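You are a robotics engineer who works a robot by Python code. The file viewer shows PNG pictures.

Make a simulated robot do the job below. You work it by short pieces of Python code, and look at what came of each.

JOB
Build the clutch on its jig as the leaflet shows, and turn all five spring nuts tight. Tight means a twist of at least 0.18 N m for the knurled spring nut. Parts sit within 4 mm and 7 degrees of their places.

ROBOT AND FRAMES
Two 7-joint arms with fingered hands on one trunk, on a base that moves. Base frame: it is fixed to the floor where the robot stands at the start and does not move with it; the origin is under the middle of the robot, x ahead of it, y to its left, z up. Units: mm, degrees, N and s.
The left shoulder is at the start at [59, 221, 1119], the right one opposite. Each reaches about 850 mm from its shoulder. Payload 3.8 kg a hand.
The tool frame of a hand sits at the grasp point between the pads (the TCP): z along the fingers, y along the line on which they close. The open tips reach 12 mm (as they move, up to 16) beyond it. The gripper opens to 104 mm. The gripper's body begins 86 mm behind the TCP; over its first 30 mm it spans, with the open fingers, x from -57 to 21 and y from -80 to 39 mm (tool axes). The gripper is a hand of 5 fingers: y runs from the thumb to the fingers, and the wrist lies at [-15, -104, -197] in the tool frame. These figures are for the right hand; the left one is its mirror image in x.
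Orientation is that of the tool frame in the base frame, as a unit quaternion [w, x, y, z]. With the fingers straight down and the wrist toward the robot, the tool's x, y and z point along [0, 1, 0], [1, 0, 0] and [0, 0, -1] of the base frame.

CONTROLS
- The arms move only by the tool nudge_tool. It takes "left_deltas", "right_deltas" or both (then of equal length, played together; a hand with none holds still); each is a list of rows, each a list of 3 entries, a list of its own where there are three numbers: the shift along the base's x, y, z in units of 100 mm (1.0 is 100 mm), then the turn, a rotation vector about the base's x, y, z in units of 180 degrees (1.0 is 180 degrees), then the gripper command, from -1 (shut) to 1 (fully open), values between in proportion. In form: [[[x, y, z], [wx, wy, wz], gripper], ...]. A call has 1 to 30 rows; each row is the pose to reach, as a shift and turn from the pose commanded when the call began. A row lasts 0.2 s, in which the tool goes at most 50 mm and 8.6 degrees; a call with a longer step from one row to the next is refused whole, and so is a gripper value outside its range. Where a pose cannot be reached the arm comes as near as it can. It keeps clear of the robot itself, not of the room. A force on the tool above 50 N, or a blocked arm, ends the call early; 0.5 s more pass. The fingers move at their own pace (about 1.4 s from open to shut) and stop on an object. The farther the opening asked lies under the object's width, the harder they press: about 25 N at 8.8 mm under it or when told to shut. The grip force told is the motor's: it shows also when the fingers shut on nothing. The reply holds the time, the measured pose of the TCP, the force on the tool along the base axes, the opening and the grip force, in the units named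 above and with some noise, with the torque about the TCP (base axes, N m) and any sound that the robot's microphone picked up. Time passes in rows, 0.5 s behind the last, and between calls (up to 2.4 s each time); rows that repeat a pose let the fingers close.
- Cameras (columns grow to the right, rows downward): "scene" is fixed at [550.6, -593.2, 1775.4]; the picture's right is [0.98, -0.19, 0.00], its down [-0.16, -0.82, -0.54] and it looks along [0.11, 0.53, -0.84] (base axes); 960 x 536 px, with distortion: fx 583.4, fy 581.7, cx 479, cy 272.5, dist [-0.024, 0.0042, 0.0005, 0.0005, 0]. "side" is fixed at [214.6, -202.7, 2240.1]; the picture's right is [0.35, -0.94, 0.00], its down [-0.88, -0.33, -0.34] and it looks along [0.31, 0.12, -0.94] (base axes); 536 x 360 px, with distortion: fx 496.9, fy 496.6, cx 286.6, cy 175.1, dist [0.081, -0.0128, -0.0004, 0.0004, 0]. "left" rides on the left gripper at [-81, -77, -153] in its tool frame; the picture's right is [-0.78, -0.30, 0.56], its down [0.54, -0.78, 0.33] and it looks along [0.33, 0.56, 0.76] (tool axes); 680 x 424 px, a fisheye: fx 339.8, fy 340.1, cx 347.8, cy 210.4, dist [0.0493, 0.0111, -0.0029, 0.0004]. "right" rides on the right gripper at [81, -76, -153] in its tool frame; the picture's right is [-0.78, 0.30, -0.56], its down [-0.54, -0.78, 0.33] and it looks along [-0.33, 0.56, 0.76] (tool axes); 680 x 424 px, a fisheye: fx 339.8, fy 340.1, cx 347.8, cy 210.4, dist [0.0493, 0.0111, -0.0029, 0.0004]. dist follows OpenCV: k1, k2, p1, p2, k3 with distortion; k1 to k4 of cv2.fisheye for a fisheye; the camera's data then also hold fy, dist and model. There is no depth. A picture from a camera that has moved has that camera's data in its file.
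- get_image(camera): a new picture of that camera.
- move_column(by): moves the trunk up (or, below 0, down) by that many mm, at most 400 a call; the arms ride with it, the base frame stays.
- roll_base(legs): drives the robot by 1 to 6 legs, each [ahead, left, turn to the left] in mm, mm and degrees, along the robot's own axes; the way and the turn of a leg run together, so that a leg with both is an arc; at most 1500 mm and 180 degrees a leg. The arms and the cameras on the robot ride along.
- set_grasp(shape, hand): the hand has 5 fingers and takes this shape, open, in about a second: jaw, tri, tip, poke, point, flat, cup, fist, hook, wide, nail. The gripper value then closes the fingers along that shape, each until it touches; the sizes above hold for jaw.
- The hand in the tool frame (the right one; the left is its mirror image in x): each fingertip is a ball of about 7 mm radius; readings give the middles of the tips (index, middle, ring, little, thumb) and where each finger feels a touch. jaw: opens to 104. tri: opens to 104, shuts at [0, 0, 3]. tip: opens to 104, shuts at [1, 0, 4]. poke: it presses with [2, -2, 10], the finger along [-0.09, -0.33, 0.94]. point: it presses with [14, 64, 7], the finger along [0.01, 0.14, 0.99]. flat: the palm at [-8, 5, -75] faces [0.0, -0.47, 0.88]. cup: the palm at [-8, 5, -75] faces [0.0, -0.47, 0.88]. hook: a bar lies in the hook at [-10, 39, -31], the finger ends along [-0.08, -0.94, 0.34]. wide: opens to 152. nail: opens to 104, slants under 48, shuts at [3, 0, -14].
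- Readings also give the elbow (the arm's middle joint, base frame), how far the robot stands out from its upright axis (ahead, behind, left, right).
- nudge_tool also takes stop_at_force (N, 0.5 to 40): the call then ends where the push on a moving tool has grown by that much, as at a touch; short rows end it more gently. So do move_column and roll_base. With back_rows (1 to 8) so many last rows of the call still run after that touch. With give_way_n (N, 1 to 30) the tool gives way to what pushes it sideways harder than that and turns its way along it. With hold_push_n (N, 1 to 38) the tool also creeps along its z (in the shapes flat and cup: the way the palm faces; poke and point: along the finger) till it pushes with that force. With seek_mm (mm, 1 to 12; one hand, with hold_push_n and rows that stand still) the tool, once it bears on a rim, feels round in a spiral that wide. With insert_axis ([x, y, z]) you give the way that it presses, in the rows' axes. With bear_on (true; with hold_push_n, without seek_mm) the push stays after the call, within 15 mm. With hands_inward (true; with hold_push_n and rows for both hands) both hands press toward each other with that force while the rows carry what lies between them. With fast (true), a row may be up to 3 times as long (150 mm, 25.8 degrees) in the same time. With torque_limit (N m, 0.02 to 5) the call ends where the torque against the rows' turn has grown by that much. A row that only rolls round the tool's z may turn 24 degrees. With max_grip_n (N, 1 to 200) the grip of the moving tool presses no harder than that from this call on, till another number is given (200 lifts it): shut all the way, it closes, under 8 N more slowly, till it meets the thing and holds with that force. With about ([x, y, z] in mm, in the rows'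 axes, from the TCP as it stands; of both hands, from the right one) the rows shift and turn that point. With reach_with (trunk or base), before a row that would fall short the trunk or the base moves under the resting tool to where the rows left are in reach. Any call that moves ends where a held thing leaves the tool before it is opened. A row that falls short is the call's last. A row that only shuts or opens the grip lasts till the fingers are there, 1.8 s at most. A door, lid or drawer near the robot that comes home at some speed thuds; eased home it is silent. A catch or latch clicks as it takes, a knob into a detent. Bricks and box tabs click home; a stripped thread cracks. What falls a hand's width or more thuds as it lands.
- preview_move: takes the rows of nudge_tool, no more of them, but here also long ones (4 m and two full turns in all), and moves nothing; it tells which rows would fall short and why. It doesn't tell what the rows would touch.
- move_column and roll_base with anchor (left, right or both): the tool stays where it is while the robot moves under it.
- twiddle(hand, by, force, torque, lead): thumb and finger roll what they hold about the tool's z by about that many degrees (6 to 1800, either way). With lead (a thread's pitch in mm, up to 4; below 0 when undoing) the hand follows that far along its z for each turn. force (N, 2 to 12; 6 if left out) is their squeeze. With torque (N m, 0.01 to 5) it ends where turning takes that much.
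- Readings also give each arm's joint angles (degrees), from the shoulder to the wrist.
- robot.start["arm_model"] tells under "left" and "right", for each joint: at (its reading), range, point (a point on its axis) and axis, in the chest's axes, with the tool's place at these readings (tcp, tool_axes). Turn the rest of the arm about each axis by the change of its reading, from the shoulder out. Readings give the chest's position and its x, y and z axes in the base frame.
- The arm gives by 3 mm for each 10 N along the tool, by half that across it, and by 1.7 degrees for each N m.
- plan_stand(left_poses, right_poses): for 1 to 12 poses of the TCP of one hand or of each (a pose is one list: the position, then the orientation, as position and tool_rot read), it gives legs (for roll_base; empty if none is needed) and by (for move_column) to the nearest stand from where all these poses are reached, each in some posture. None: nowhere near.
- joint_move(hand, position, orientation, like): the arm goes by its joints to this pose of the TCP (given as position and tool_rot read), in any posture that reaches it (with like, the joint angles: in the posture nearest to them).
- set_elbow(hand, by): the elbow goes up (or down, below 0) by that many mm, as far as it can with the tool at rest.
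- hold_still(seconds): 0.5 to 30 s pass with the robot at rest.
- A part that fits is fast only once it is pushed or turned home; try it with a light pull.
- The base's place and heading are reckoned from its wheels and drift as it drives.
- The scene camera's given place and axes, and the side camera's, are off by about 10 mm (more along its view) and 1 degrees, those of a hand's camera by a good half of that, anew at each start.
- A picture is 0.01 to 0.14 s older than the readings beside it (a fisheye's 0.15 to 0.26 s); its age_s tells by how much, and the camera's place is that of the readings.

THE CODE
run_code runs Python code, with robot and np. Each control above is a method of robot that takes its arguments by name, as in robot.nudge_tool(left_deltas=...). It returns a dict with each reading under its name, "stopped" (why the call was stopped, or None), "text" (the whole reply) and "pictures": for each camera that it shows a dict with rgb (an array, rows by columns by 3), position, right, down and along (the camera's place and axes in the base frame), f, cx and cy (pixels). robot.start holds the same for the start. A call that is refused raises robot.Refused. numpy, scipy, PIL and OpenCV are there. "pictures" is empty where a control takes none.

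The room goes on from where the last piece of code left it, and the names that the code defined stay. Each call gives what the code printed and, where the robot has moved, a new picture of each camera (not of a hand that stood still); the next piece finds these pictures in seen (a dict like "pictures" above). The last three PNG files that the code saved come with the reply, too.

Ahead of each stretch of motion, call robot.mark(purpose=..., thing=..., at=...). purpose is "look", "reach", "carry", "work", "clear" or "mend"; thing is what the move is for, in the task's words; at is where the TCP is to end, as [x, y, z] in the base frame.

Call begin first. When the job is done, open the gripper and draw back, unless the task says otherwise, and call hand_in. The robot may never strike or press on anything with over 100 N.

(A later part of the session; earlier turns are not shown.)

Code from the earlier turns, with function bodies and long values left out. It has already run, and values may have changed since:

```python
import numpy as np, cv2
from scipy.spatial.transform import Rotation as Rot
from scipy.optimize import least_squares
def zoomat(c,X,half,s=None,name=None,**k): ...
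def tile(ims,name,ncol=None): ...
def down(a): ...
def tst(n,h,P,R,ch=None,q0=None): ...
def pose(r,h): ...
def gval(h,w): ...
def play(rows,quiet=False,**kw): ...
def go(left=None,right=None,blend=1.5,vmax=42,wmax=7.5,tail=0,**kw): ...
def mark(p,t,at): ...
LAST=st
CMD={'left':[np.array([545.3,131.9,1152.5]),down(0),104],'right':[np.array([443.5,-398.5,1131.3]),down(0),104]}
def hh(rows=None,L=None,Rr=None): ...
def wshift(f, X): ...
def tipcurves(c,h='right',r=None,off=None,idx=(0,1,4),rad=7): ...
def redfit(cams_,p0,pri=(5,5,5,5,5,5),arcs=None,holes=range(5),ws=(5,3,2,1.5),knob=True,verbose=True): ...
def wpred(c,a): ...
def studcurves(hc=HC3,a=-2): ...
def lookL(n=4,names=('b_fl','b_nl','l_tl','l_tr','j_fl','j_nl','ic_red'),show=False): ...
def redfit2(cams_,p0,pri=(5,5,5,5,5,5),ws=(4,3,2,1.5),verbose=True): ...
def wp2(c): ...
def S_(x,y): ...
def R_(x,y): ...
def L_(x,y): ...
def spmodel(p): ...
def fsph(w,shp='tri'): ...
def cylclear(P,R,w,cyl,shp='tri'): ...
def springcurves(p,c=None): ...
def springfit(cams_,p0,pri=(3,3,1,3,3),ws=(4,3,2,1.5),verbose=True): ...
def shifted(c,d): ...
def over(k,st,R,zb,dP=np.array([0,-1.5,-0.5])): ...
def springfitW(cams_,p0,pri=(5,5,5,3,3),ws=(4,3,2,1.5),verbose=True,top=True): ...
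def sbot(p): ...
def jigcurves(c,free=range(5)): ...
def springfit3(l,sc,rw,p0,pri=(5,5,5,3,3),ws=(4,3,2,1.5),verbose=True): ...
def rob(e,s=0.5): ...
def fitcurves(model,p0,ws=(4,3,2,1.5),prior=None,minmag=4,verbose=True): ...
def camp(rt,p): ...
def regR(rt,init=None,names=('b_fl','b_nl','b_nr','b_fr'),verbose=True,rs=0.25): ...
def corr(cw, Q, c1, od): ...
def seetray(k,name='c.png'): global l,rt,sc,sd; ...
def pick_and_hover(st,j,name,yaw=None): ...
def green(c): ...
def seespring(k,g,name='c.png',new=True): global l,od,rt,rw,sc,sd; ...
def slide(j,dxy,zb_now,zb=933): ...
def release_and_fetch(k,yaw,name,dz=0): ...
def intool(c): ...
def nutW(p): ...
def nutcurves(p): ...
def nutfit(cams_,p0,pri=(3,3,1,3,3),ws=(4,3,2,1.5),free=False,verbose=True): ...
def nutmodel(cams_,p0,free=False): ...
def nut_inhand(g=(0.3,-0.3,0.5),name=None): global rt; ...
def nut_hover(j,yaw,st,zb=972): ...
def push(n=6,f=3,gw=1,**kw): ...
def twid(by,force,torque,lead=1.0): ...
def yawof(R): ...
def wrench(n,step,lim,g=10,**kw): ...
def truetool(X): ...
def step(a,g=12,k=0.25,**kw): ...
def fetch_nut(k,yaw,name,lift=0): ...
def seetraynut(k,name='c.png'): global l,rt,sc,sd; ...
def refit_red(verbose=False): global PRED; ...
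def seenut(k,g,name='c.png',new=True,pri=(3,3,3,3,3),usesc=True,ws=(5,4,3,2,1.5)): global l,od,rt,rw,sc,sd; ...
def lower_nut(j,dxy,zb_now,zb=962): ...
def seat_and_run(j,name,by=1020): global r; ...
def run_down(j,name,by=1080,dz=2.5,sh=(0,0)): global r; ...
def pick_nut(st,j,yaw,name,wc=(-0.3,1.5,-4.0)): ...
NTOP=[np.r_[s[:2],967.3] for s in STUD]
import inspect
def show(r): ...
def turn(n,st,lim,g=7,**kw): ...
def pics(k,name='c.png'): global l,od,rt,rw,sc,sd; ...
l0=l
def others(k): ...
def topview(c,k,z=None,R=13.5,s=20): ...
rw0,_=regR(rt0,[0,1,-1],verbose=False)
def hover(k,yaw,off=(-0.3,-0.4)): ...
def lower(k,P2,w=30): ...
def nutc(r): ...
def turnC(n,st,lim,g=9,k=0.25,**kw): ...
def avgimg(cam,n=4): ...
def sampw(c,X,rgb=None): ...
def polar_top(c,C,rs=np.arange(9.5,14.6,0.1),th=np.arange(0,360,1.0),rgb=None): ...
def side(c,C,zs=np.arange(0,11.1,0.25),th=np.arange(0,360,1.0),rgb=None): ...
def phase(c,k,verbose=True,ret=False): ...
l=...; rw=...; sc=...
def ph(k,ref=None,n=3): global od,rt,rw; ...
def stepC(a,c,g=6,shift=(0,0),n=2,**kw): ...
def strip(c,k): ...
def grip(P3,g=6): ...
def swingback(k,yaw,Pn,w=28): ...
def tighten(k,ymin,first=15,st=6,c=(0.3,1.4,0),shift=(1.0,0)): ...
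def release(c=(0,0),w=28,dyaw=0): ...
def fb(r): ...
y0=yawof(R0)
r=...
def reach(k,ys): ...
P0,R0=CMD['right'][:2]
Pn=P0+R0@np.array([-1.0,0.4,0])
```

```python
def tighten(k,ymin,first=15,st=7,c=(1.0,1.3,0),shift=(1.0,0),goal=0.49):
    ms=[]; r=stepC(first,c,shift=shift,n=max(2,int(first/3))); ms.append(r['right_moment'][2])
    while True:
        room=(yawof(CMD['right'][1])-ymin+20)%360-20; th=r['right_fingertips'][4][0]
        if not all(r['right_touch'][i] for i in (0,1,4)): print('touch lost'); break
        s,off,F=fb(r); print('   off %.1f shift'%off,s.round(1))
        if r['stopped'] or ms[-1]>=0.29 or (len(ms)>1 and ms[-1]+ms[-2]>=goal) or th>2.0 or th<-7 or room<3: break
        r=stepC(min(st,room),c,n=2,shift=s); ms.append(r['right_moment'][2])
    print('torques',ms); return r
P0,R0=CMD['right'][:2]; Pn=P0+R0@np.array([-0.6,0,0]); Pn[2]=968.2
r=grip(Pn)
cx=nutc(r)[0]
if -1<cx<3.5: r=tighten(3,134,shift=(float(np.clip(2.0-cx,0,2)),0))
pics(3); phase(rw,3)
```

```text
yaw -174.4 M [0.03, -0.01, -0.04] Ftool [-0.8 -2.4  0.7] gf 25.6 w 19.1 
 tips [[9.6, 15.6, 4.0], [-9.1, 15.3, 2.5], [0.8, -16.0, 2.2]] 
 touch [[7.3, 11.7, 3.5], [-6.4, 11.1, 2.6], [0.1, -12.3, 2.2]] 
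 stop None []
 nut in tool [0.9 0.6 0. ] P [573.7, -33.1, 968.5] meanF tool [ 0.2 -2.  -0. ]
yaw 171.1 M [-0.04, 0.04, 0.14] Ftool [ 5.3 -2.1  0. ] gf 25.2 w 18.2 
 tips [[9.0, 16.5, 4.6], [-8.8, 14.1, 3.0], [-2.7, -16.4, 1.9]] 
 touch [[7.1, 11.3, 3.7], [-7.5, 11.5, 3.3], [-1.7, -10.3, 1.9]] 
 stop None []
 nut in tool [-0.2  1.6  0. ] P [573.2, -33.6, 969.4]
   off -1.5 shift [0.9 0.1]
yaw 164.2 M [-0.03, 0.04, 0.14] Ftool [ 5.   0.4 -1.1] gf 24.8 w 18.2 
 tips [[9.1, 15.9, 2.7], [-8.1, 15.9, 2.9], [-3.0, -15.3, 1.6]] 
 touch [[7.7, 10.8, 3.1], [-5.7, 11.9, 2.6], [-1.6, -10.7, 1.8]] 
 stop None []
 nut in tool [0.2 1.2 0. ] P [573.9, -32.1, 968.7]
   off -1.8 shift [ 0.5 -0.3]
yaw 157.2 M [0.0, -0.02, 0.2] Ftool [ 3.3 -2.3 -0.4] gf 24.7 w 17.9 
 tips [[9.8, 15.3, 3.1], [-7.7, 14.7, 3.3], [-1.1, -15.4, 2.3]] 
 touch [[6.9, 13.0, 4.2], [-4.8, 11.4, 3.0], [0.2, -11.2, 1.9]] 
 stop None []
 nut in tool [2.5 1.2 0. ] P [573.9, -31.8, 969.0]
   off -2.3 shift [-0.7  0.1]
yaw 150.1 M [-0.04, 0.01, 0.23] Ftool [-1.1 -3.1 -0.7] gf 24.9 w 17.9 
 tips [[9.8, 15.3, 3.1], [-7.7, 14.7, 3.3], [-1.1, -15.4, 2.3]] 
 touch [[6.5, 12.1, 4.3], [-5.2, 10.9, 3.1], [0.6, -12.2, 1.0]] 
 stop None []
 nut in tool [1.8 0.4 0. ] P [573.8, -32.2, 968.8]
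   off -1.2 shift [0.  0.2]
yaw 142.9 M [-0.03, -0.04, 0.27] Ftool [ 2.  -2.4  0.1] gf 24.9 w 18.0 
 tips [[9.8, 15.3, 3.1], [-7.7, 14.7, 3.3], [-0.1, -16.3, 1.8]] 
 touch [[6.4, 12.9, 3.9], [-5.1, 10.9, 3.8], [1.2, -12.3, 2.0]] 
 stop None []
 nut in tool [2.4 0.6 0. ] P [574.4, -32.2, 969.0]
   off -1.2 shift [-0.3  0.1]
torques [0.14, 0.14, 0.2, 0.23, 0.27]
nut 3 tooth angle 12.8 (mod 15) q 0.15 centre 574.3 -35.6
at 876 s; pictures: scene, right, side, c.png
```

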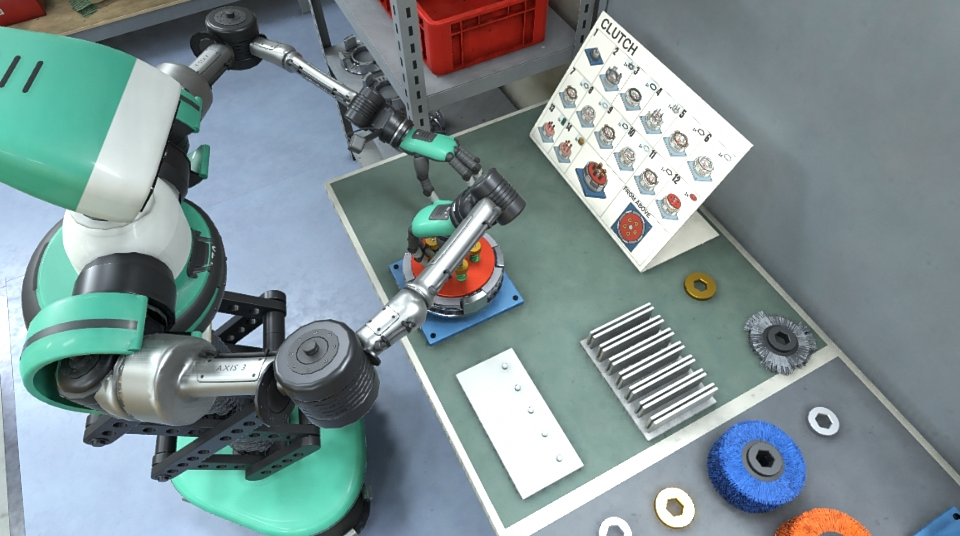

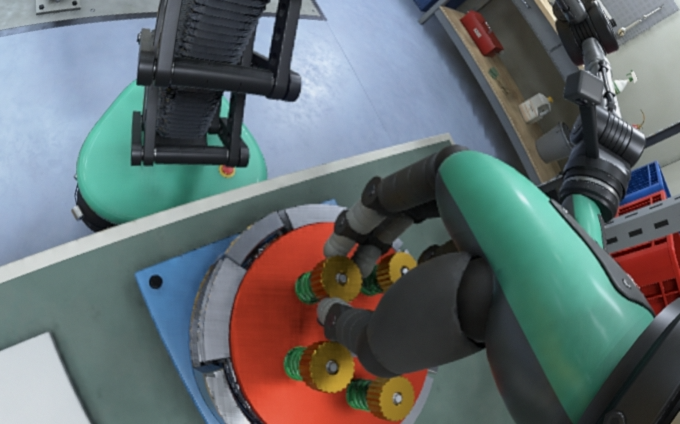

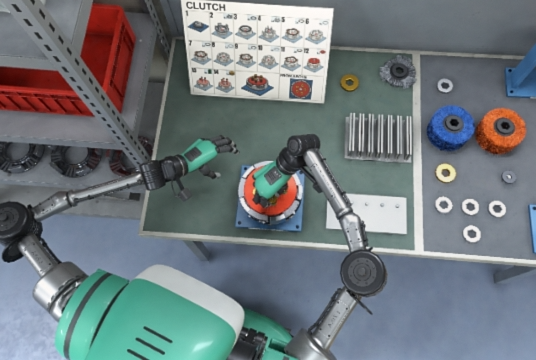

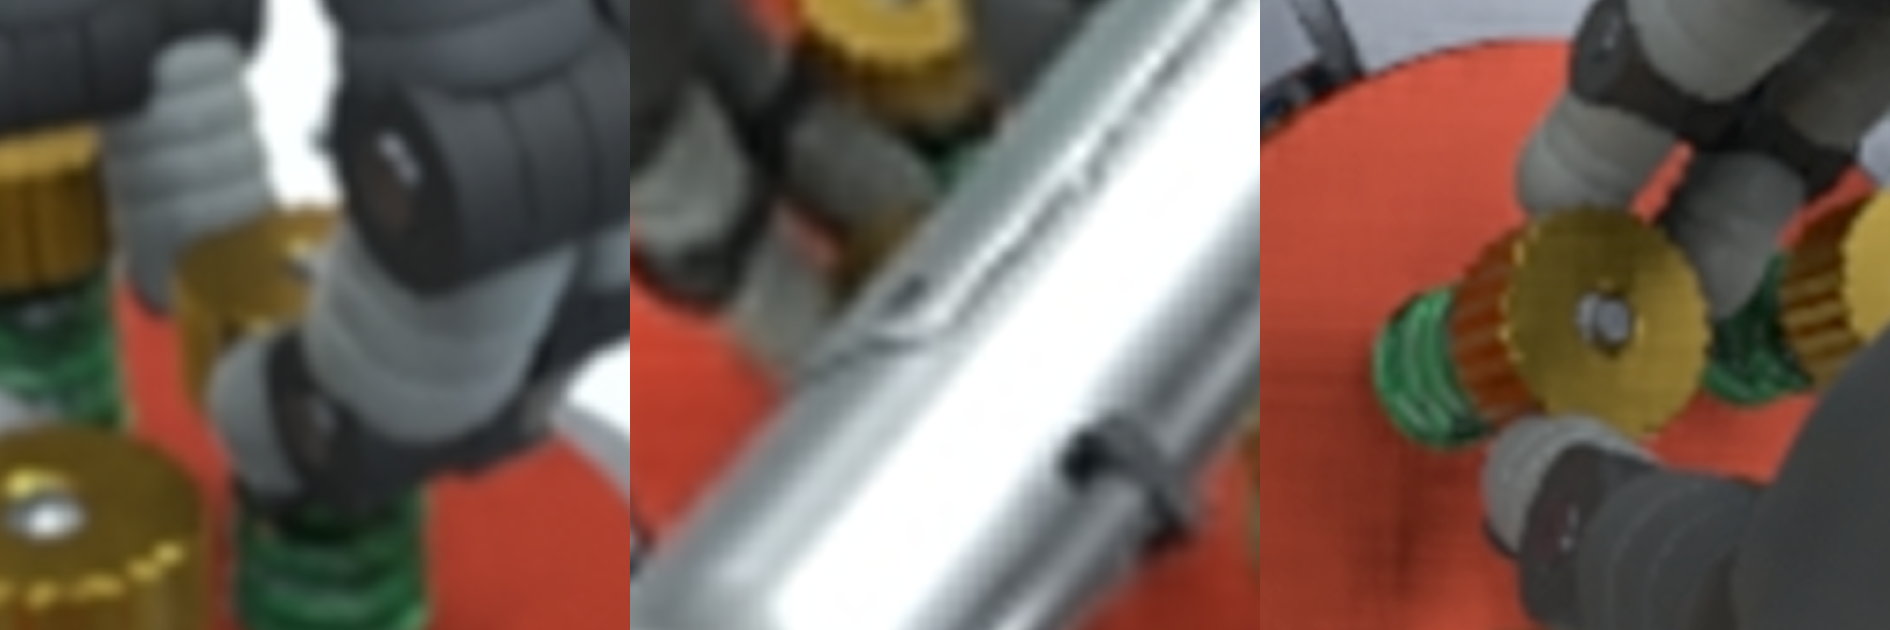

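```python
Pm,Rm=pose(LAST,'right')
A=avgimg('left',5); la=dict(l); la['rgb']=A.clip(0,255).astype(np.uint8)
A=avgimg('scene',5); sa=dict(sc); sa['rgb']=A.clip(0,255).astype(np.uint8)
X=np.array([598,-46,966.])
cv=nutcurves(np.r_[614.2,-50.8,967.1,0,0])+nutcurves(np.r_[573.0,-34.2,967.1,0,0])
tile([zoomat(la,X,45,s=7,curves=cv),zoomat(sa,X,21,s=15,curves=cv,gamma=0.7),zoomat(rw,X,63,s=5,curves=cv,gamma=0.7)],'c.png')
print(l['position'],sc['position'],rw['position'])
```

```text
[ 484.85  150.91 1070.74] [ 548.9  -598.74 1775.87] [ 583.12 -133.16 1111.95]
at 876 s; pictures: c.png
```

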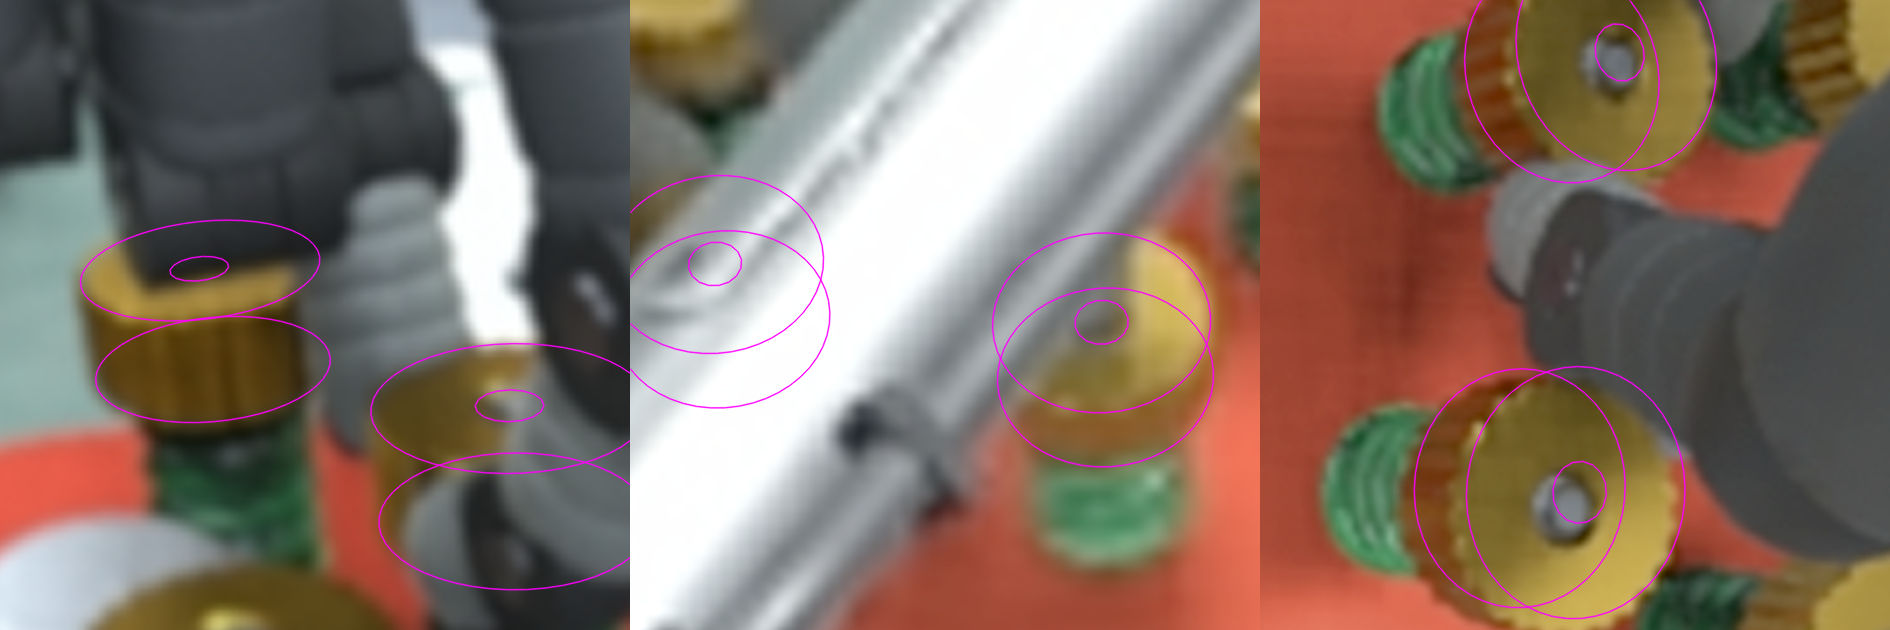

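```python
def hover(k,yaw,off=(-0.3,-0.4)):
    P0,R0=CMD['right'][:2]
    Ph=np.r_[NTOP[k][:2]+np.array(off),987.0]
    mark('reach','next spring nut',list(np.r_[Ph[:2],968.2].round(1)))
    y0=(yawof(R0)+90)%360-90
    r=go(right=[(np.r_[P0[:2],989.0],R0,29,22),(np.r_[(P0[:2]+Ph[:2])/2,995.0],down((y0+yaw)/2),30,35),(Ph,down(yaw),30,30)],blend=1.0)
    show(r); lookL(1)
    return seenut(k,np.r_[NTOP[k],0,0],usesc=False)
print([hh(Rr=[np.r_[NTOP[1][:2],z],down(y),30]) for y,z in ((115,995),(102,987),(102,967),(60,967),(20,967))])
r=release(c=(1.5,0),dyaw=3)
if np.linalg.norm(r['right_force'])<5:
    pw,b=hover(1,102,off=(0.6,-1.0))
    for k in (1,2,3,0): phase(rw,k)
```

```text
[[35], [31], [27], [34], [47]]
yaw 145.7 M [-0.01, 0.05, 0.0] Ftool [ 0.2 -0.  -0.3] gf 0.1 w 29.0 
 tips [[8.6, 21.0, 3.8], [-8.6, 19.7, 3.6], [-0.1, -22.1, 1.6]] 
 touch [] 
 stop None []
t=880.1 stop=None
 right: P=[615.8  21.5 988.5] dP=[-2.4   0.59  1.5 ] dR=[ 0.08  0.35 -0.52] F=[0.6, 0.4, 0.7] M=[0.01, 0.03, 0.01] w=31.0 gf=0.0 q=[119, 24, -105, 76, 140, -66, -59] el=[421, -310, 1192]
  right joints allow a turn about the tool's z of: [110.0, -60.0]
yaw 101.5 M [0.01, 0.03, 0.01] Ftool [-0.7  0.3 -0.7] gf 0.0 w 31.0 
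 tips [[9.4, 21.9, 4.2], [-7.8, 21.6, 4.0], [-0.1, -22.1, 1.6]] 
 touch [] 
 stop None []
fit [618.19  22.02 967.63  -1.6   -0.78] n 51 med 0.27 inl 0.76
top [618.19  22.02 967.63] bottom [618.34  21.71 956.63] offset [ 0.74 -0.2 ] tilt [-1.6  -0.78] top-CMD [ -0.01   1.11 -19.37] true in tool [-0.91  1.23 16.71] red [605.13 -13.79]
nut 1 tooth angle 3.2 (mod 15) q 0.07 centre 618.2 21.7
nut 2 tooth angle 12.2 (mod 15) q 0.36 centre 574.9 10.4
nut 3 tooth angle 12.3 (mod 15) q 0.49 centre 572.2 -34.3
nut 0 tooth angle 10.2 (mod 15) q 0.20 centre 642.7 -16.0
at 880 s; pictures: scene, right, side, c.png
```

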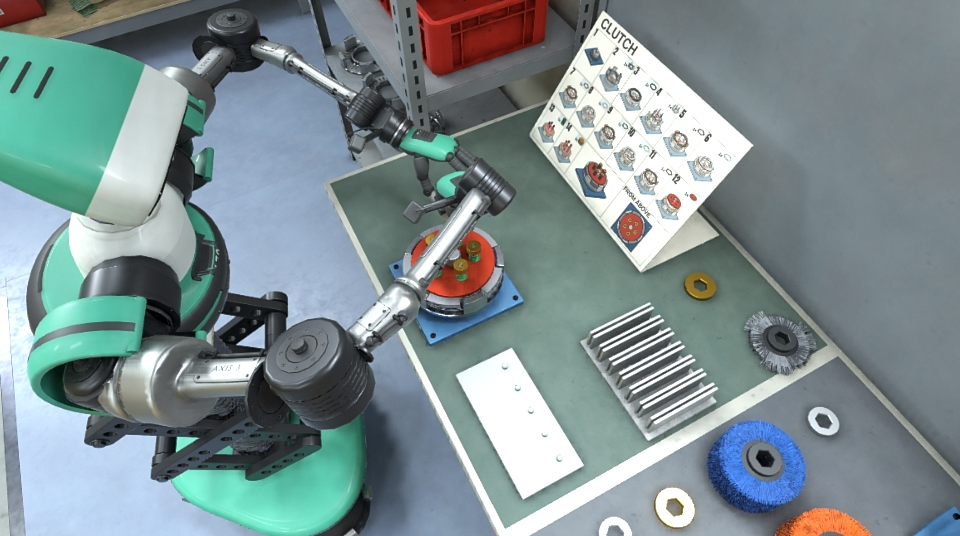

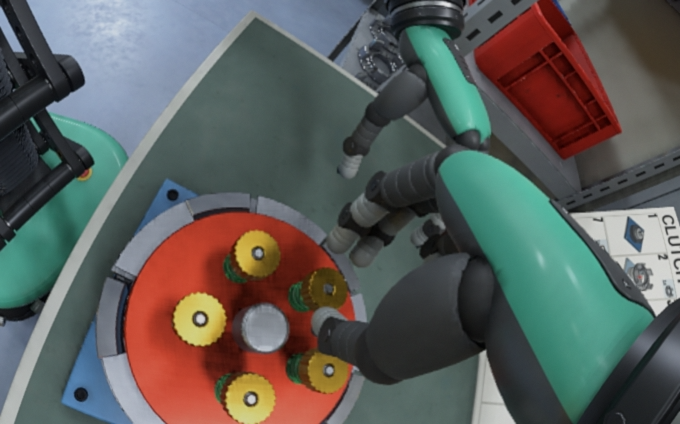

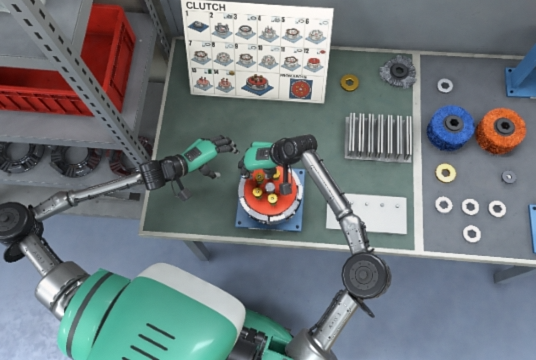

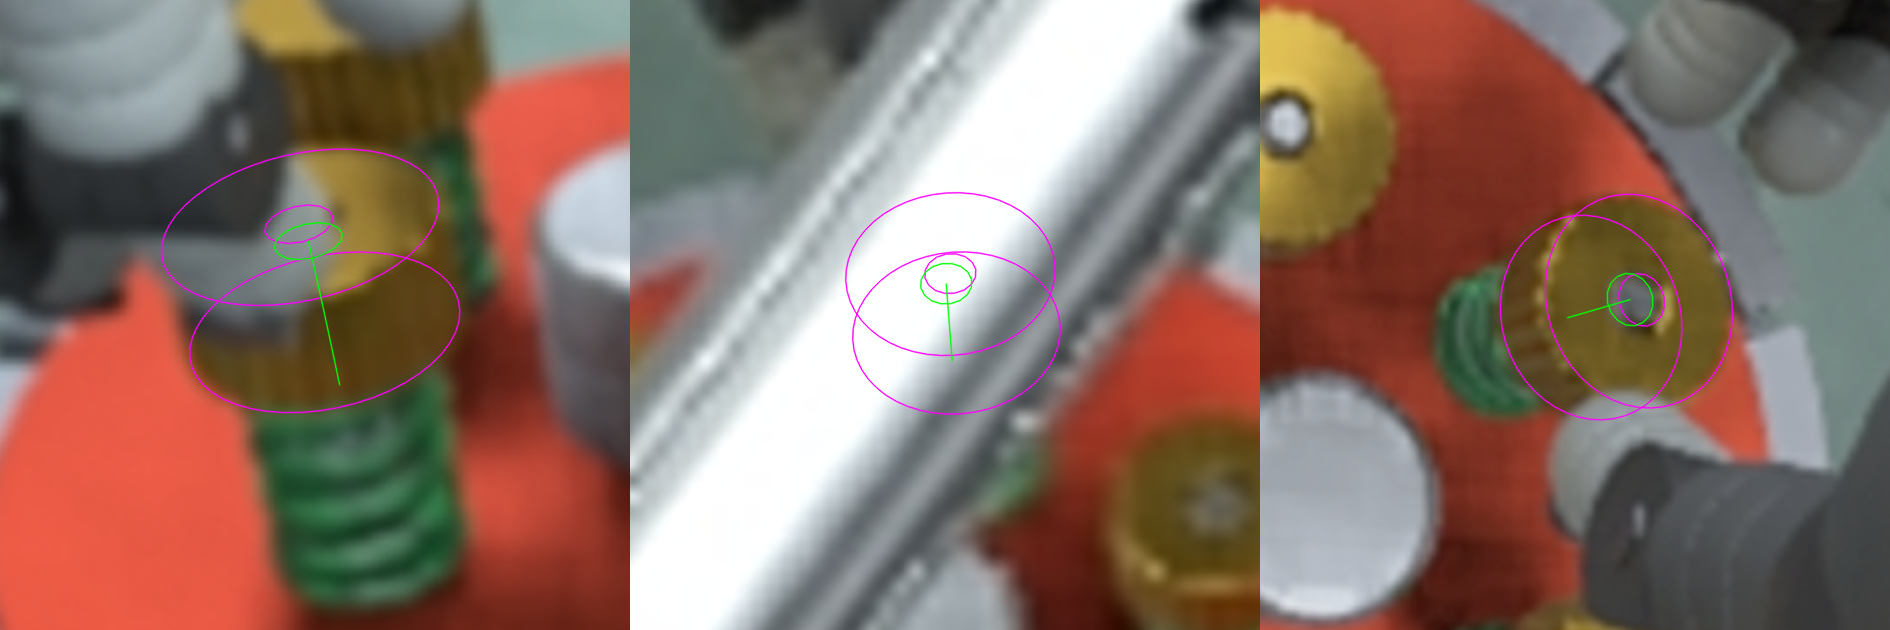

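```python
P0,R0=CMD['right'][:2]; Pn=P0+R0@np.array([-1.8,-0.4,0]); Pn[2]=968.8
pw,b=lower(1,Pn); phase(rw,1); print(CMD['right'][0])
```

```text
t=881.4 stop=None
 right: P=[619.3  21.9 968.7] dP=[-0.74  1.01 -0.1 ] dR=[ 0.09  0.24 -0.41] F=[-0.1, -0.6, -0.1] M=[-0.01, 0.0, 0.0] w=31.0 gf=0.1 q=[117, 24, -105, 76, 138, -64, -60] el=[422, -312, 1182]
  right joints allow a turn about the tool's z of: [120.0, -60.0]
yaw 101.6 M [-0.01, 0.0, 0.0] Ftool [ 0.2 -0.6  0.1] gf 0.1 w 31.0 
 tips [[9.4, 21.9, 4.2], [-7.8, 21.6, 4.0], [-0.1, -22.1, 1.6]] 
 touch [] 
 stop None []
fit [618.31  21.5  967.84  -0.52  -0.54] n 58 med 0.2 inl 0.9
top [618.31  21.5  967.84] bottom [618.42  21.4  956.84] offset [ 0.82 -0.51] tilt [-0.52 -0.54] top-CMD [-1.73  0.61 -0.96] true in tool [1.85 0.8  0.02] red [605.15 -13.8 ]
nut 1 tooth angle 3.7 (mod 15) q 0.14 centre 618.2 21.4
[620.04  20.89 968.8 ]
at 881 s; pictures: scene, right, side, c.png
```

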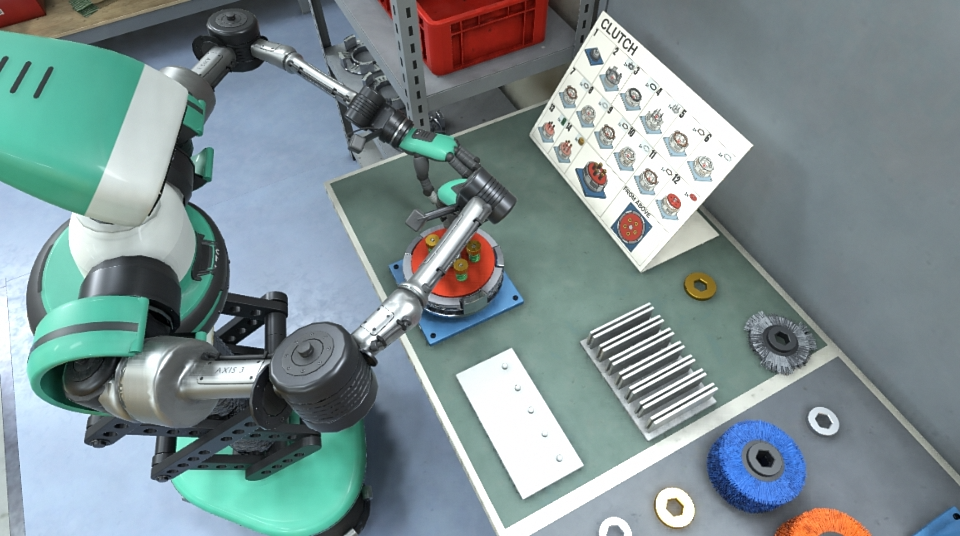

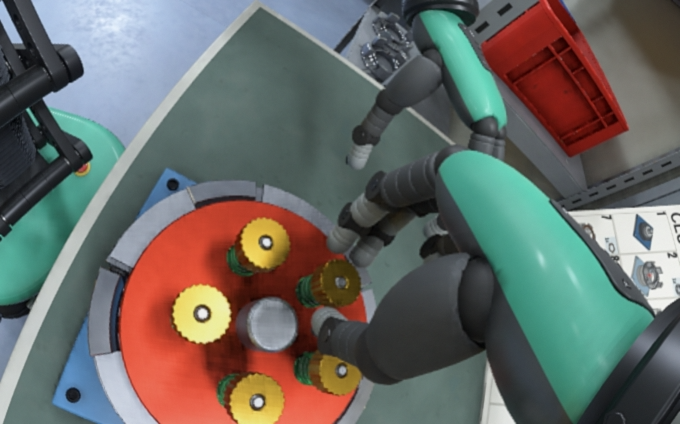

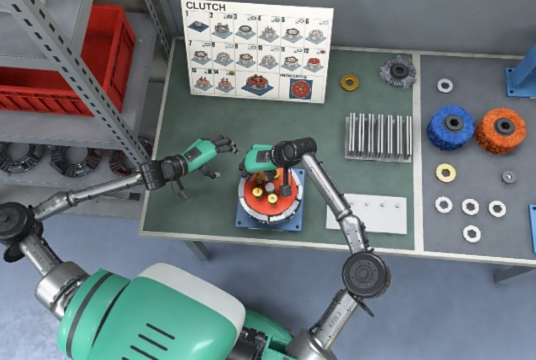

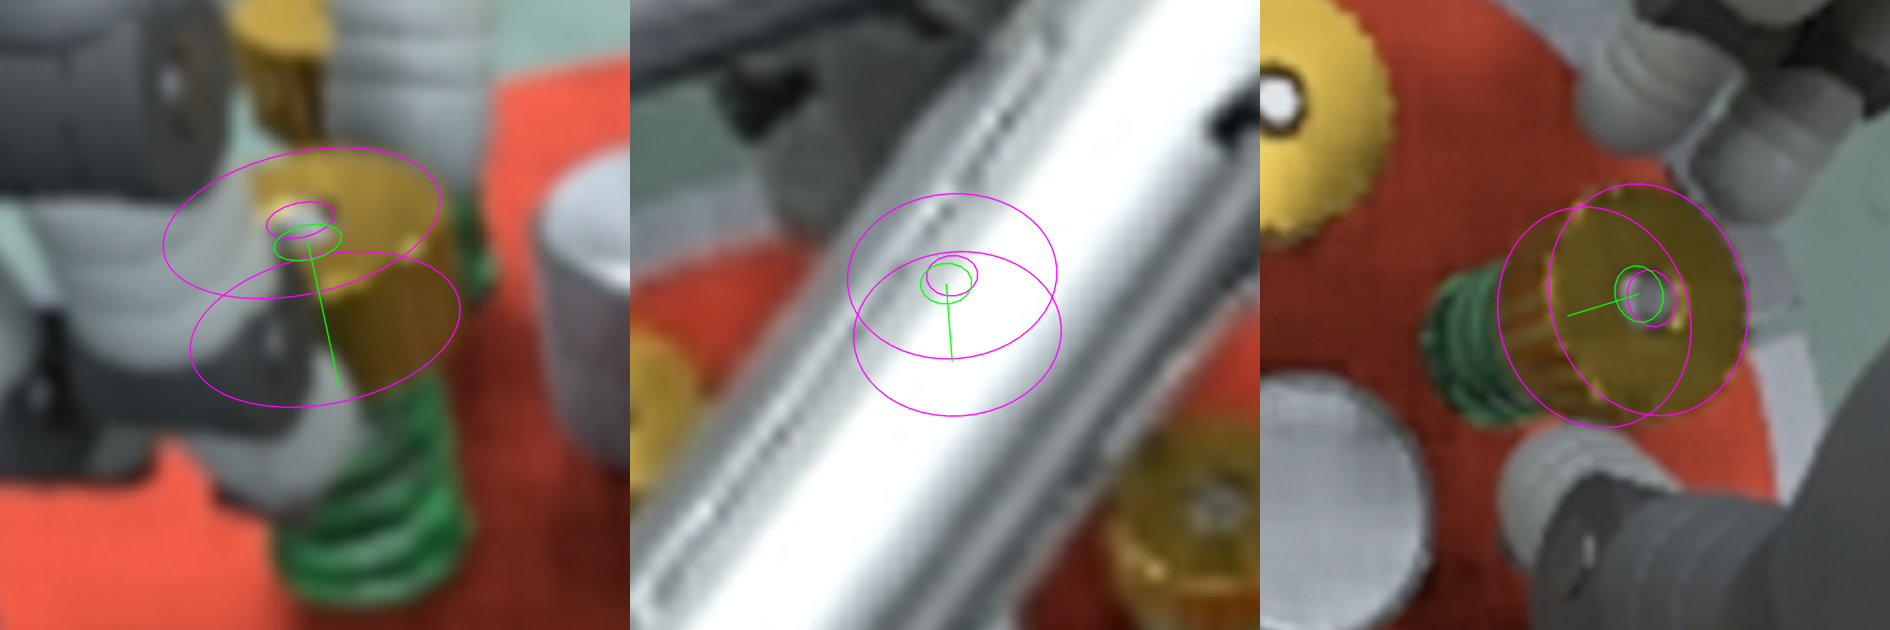

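```python
P0,R0=CMD['right'][:2]; Pn=P0+R0@np.array([0.2,-0.2,0]); Pn[2]=968.3
r=grip(Pn)
cx=nutc(r)[0]
if -1<cx<3.5: r=tighten(1,15,first=18,shift=(float(np.clip(1.6-cx,0,2)),0))
pics(1); phase(rw,1)
```

```text
yaw 101.6 M [0.02, -0.03, -0.01] Ftool [ 0.4 -2.8 -0.2] gf 25.3 w 19.4 
 tips [[9.0, 16.1, 2.8], [-9.1, 15.0, 2.4], [0.0, -16.2, 2.5]] 
 touch [[6.6, 12.2, 3.4], [-7.2, 10.6, 2.1], [0.0, -12.2, 2.8]] 
 stop None []
 nut in tool [0.8 0.7 0. ] P [619.0, 20.8, 968.9] meanF tool [-0.  -2.4 -0.2]
yaw 83.8 M [-0.01, 0.03, 0.18] Ftool [ 2.9 -0.8 -0.2] gf 25.2 w 18.4 
 tips [[9.4, 14.6, 3.4], [-8.4, 14.7, 3.1], [-3.4, -15.8, 1.6]] 
 touch [[7.0, 12.1, 2.6], [-5.8, 11.5, 3.3], [-2.7, -12.1, 2.1]] 
 stop None []
 nut in tool [0.8 0.6 0. ] P [619.3, 20.3, 967.4]
   off -3.5 shift [-0.3 -0.1]
yaw 76.9 M [0.0, -0.02, 0.17] Ftool [ 2.4 -1.3 -1. ] gf 24.9 w 18.2 
 tips [[9.4, 14.6, 3.4], [-8.4, 14.7, 3.1], [-2.2, -15.5, 2.1]] 
 touch [[6.9, 12.2, 3.2], [-5.8, 12.2, 3.2], [-1.5, -11.9, 1.6]] 
 stop None []
 nut in tool [0.4 1.  0. ] P [619.5, 20.2, 967.2]
   off -1.9 shift [ 0.4 -0. ]
yaw 70.2 M [-0.01, 0.01, 0.22] Ftool [ 0.7 -2.2 -0.9] gf 25.0 w 18.1 
 tips [[8.9, 15.5, 3.4], [-8.4, 14.7, 3.1], [-1.2, -17.3, 1.3]] 
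 touch [[6.8, 11.9, 3.3], [-5.8, 10.8, 2.8], [0.1, -12.2, 1.6]] 
 stop None []
 nut in tool [1.4 0.4 0. ] P [619.9, 20.7, 968.3]
   off -1.3 shift [0.1 0.1]
yaw 62.9 M [0.01, 0.0, 0.2] Ftool [ 0.7  0.2 -1.3] gf 25.3 w 17.8 
 tips [[9.8, 15.2, 3.5], [-8.4, 14.7, 3.1], [0.8, -16.8, 2.0]] 
 touch [[7.8, 11.6, 2.9], [-5.7, 11.2, 3.0], [0.7, -11.5, 1.4]] 
 stop None []
 nut in tool [1.4 0.9 0. ] P [619.5, 20.6, 968.3]
   off -0.7 shift [ 0.4 -0.3]
yaw 56.2 M [0.01, 0.02, 0.26] Ftool [ 2.4 -1.3  0.2] gf 24.9 w 17.2 
 tips [[10.9, 14.9, 4.1], [-8.4, 14.7, 3.1], [1.6, -16.8, 1.6]] 
 touch [[7.3, 12.1, 4.0], [-5.6, 10.9, 2.6], [1.7, -11.5, 2.1]] 
 stop None []
 nut in tool [1.9 0.9 0. ] P [619.6, 20.6, 968.6]
   off -0.2 shift [ 0.3 -0. ]
yaw 49.4 M [0.04, 0.01, 0.28] Ftool [ 3.5 -2.7  0.4] gf 25.2 w 17.2 
 tips [[10.9, 14.9, 4.1], [-8.4, 14.7, 3.1], [1.6, -16.8, 1.6]] 
 touch [[8.4, 11.7, 2.5], [-5.7, 11.2, 3.0], [2.3, -11.3, 2.1]] 
 stop None []
 nut in tool [1.7 1.1 0. ] P [619.5, 20.6, 968.6]
   off 0.6 shift [0.7 0.2]
torques [0.18, 0.17, 0.22, 0.2, 0.26, 0.28]
nut 1 tooth angle 13.8 (mod 15) q 0.08 centre 616.1 23.4
at 889 s; pictures: scene, right, side, c.png
```

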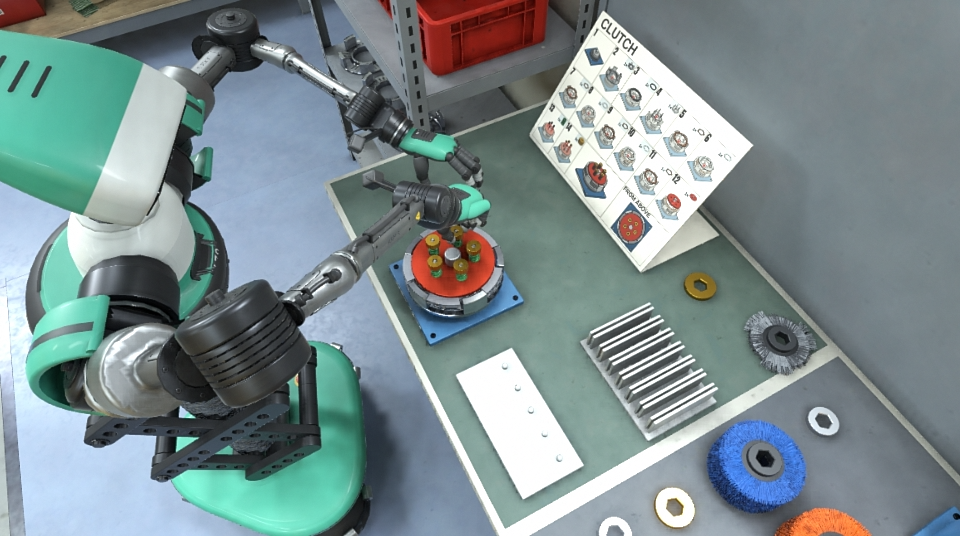

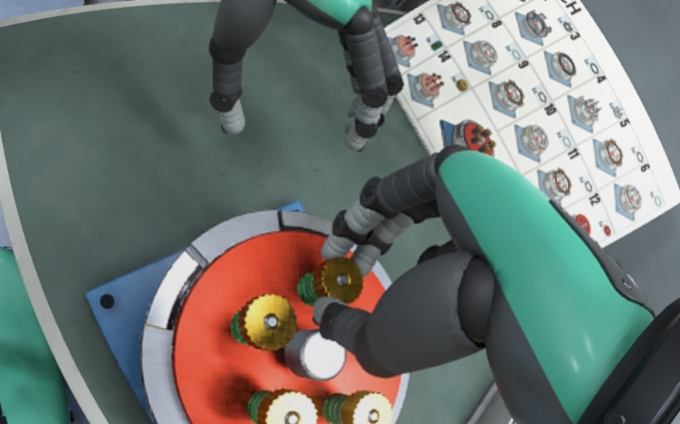

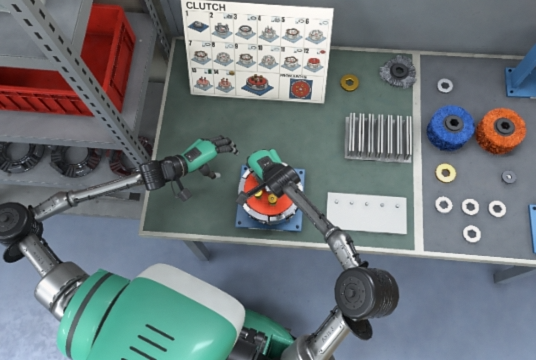

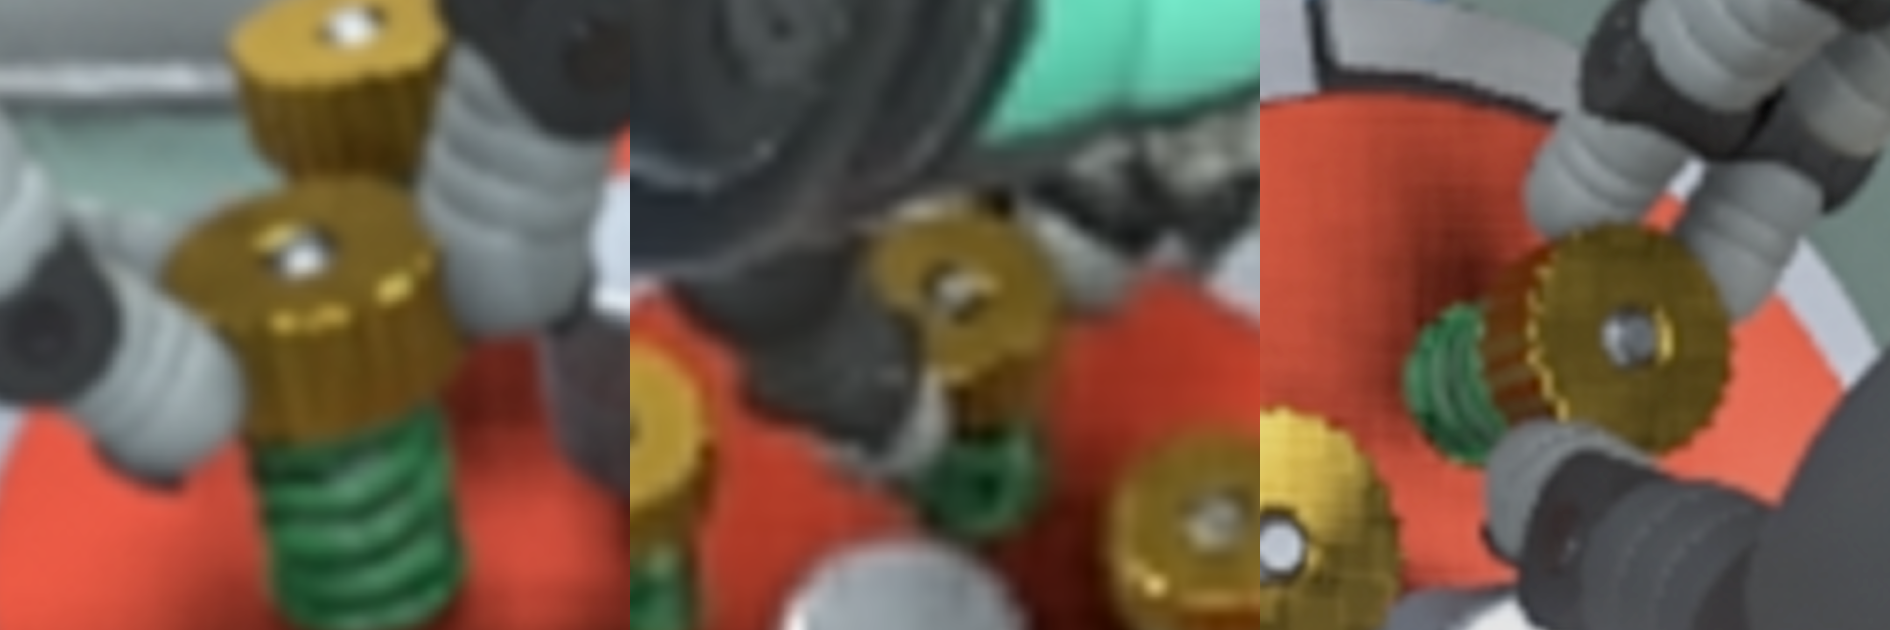

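```python
r=release(c=(1.5,0),dyaw=0)
print(r['right_joint angles'],r['right_elbow'])
reach(4,[3,-15,-30,-45,-58])
if np.linalg.norm(r['right_force'])<5:
    pw,b=hover(4,3,off=(-1.2,-1.0))
    for k in (4,1,2,3,0): phase(rw,k)
```

```text
yaw 48.8 M [0.02, 0.0, 0.01] Ftool [-0.   0.3 -0.5] gf 0.1 w 30.1 
 tips [[8.9, 20.6, 3.9], [-7.5, 18.9, 2.9], [1.1, -21.7, 2.4]] 
 touch [] 
 stop None []
[142.6, 22.5, -130.6, 101.4, 118.0, -29.7, 14.3] [374.8, -309.9, 1284.1]
['every row is in reach']
t=892.3 stop=None
 right: P=[615.6 -49.3 986.8] dP=[ 1.73  2.03 -0.2 ] dR=[ 0.24  0.09 -0.25] F=[0.4, 0.8, 0.3] M=[0.03, -0.02, -0.01] w=30.0 gf=0.0 q=[144, 30, -124, 113, 83, -58, 81] el=[357, -345, 1281]
  right joints allow a turn about the tool's z of: [140.0, -200.0]
yaw 2.8 M [0.03, -0.02, -0.01] Ftool [ 0.8  0.4 -0.3] gf 0.0 w 30.0 
 tips [[8.6, 21.7, 4.6], [-8.5, 22.1, 3.7], [0.6, -21.8, 2.8]] 
 touch [] 
 stop None []
fit [612.84 -49.64 967.6   -1.24  -1.66] n 85 med 0.23 inl 0.82
top [612.84 -49.64 967.6 ] bottom [613.16 -49.88 956.6 ] offset [-1.91  0.45] tilt [-1.24 -1.66] top-CMD [ -1.03   1.69 -19.4 ] true in tool [-1.2   0.32 13.98] red [605.22 -13.83]
nut 4 tooth angle 3.2 (mod 15) q 0.19 centre 612.8 -49.8
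nut 1 tooth angle 12.3 (mod 15) q 0.21 centre 618.9 21.7
nut 2 tooth angle 10.8 (mod 15) q 0.25 centre 576.1 11.4
nut 3 tooth angle 10.5 (mod 15) q 0.29 centre 571.9 -32.6
nut 0 tooth angle 9.9 (mod 15) q 0.22 centre 641.7 -16.2
at 892 s; pictures: scene, right, side, c.png
```

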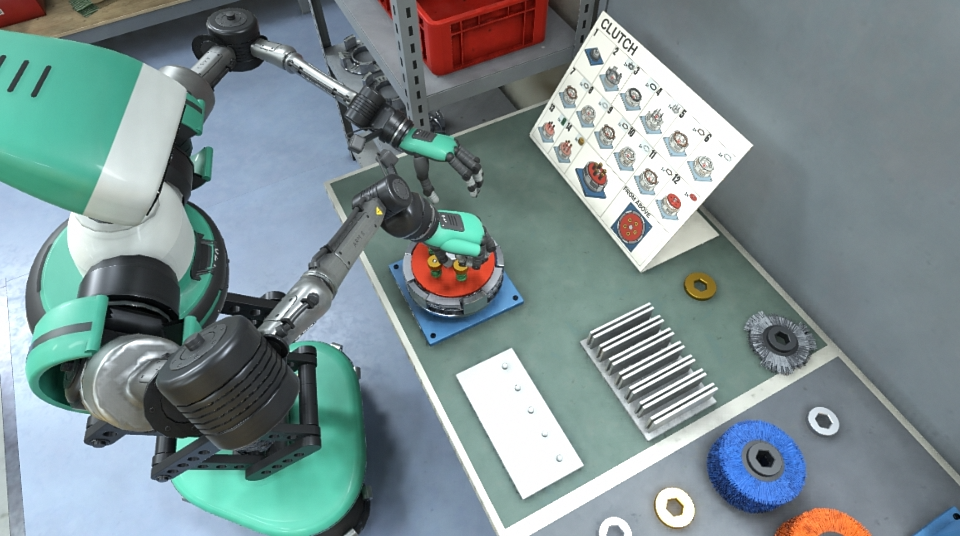

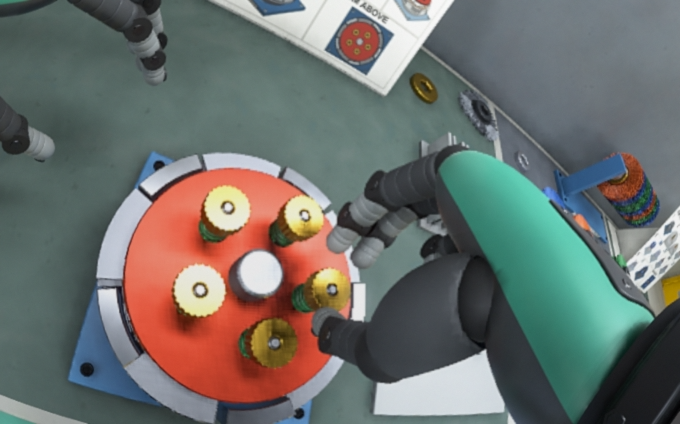

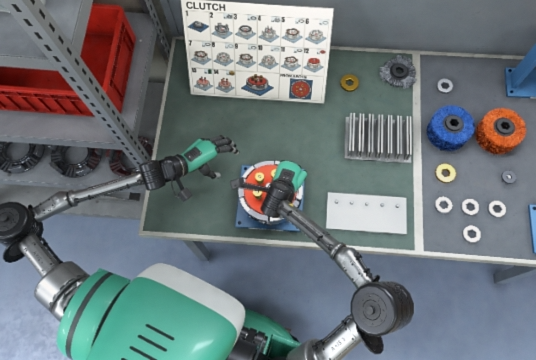

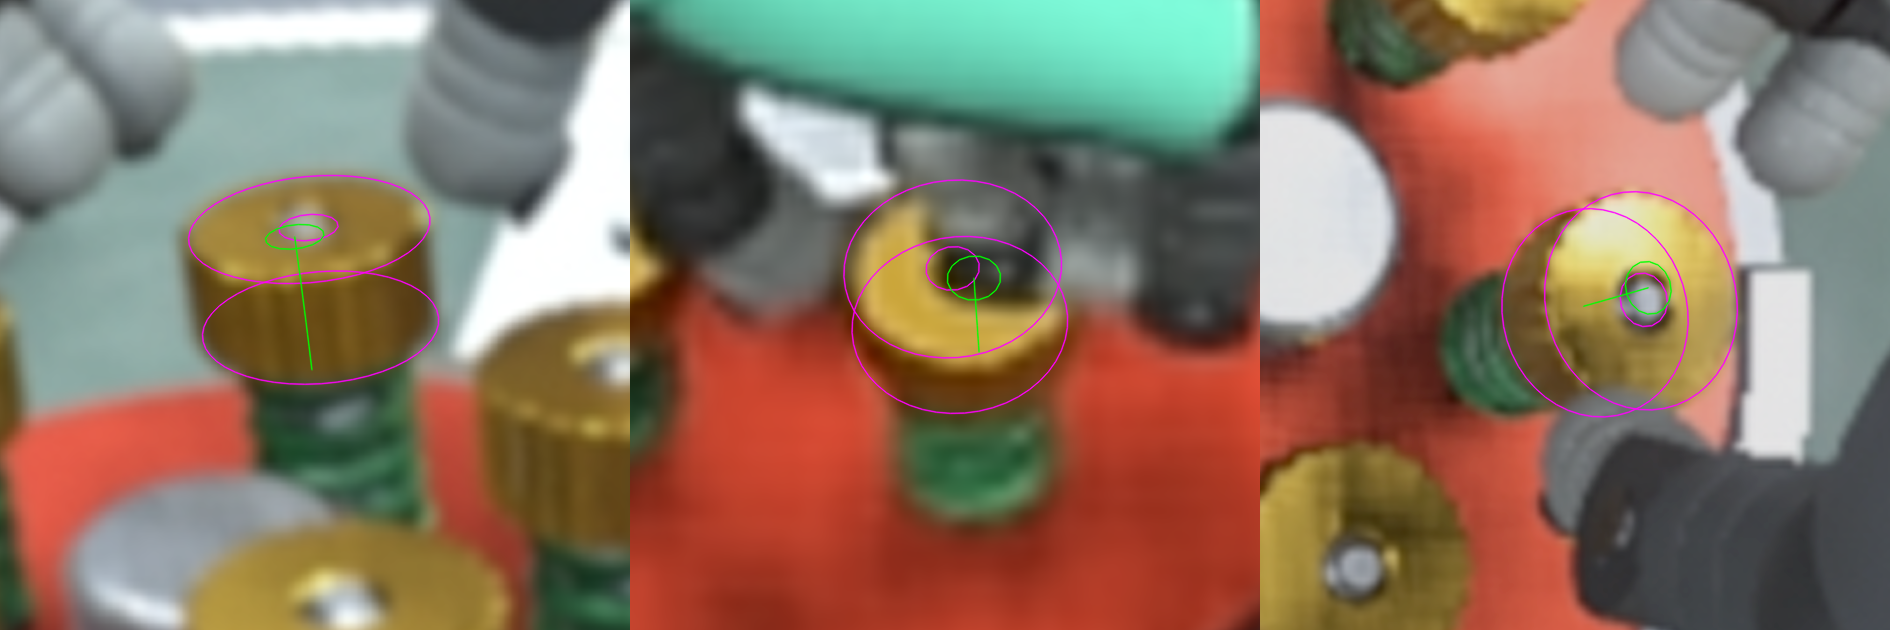

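```python
import io,contextlib
def allnuts(c,ks=range(5)):
    out={}
    for k in ks:
        try:
            with contextlib.redirect_stdout(io.StringIO()):
                p=nutfit([c],np.r_[NTOP[k][:2],967.2,0,0],pri=(3,3,0.01,0.01,0.01),ws=(5,4,3,2,1.5))
            out[k]=p[:2]
        except Exception as e: pass
    return out
def hubang(o):
    ks=list(o); X=np.array([o[k] for k in ks])
    f=lambda p:(np.array([[p[0]+38*np.cos(np.radians(p[2]+72*k)),p[1]+38*np.sin(np.radians(p[2]+72*k))] for k in ks])-X).ravel()
    s=least_squares(f,[604.6,-13.8,-2.],loss='soft_l1',f_scale=0.4); return s.x.round(2),np.abs(s.fun).max().round(2)
for nm,c,ks in (('left t=800',l0,(0,1,2)),('left now',l,(0,1,2)),('left now all',l,range(5)),('right now',rw,range(5)),('right t=800',rw0,(1,2,3))):
    o=allnuts(c,ks); print(nm,{k:v.round(1) for k,v in o.items()},hubang(o))
a=zoomat(l0,np.array([600,0,940.]),130,s=3); b_=zoomat(l,np.array([600,0,940.]),130,s=3)
tile([a,b_],'c.png')
```

```text
left t=800 {0: array([643.3, -16.7]), 1: array([618.8,  20.8]), 2: array([574.7,  10.2])} (array([604.78, -14.31,  -3.62]), np.float64(0.8))
left now {0: array([643.2, -16.9]), 1: array([619.2,  21. ]), 2: array([575.5,   9.6])} (array([605.14, -14.53,  -3.46]), np.float64(0.35))
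left now all {0: array([643.2, -16.9]), 1: array([619.2,  21. ]), 2: array([575.5,   9.6]), 3: array([572.1, -33.2]), 4: array([613.9, -51. ])} (array([604.78, -14.15,  -4.19]), np.float64(0.99))
right now {0: array([642.5, -16.6]), 1: array([619.3,  21.3]), 2: array([576.5,  10.8]), 3: array([572.1, -32.8]), 4: array([613.2, -50. ])} (array([604.68, -13.41,  -4.94]), np.float64(0.7))
right t=800 {1: array([617.7,  21.8]), 2: array([575. ,  10.4]), 3: array([572.7, -34.1])} (array([604.4 , -13.48,  -2.91]), np.float64(0.27))
at 892 s; pictures: c.png
```

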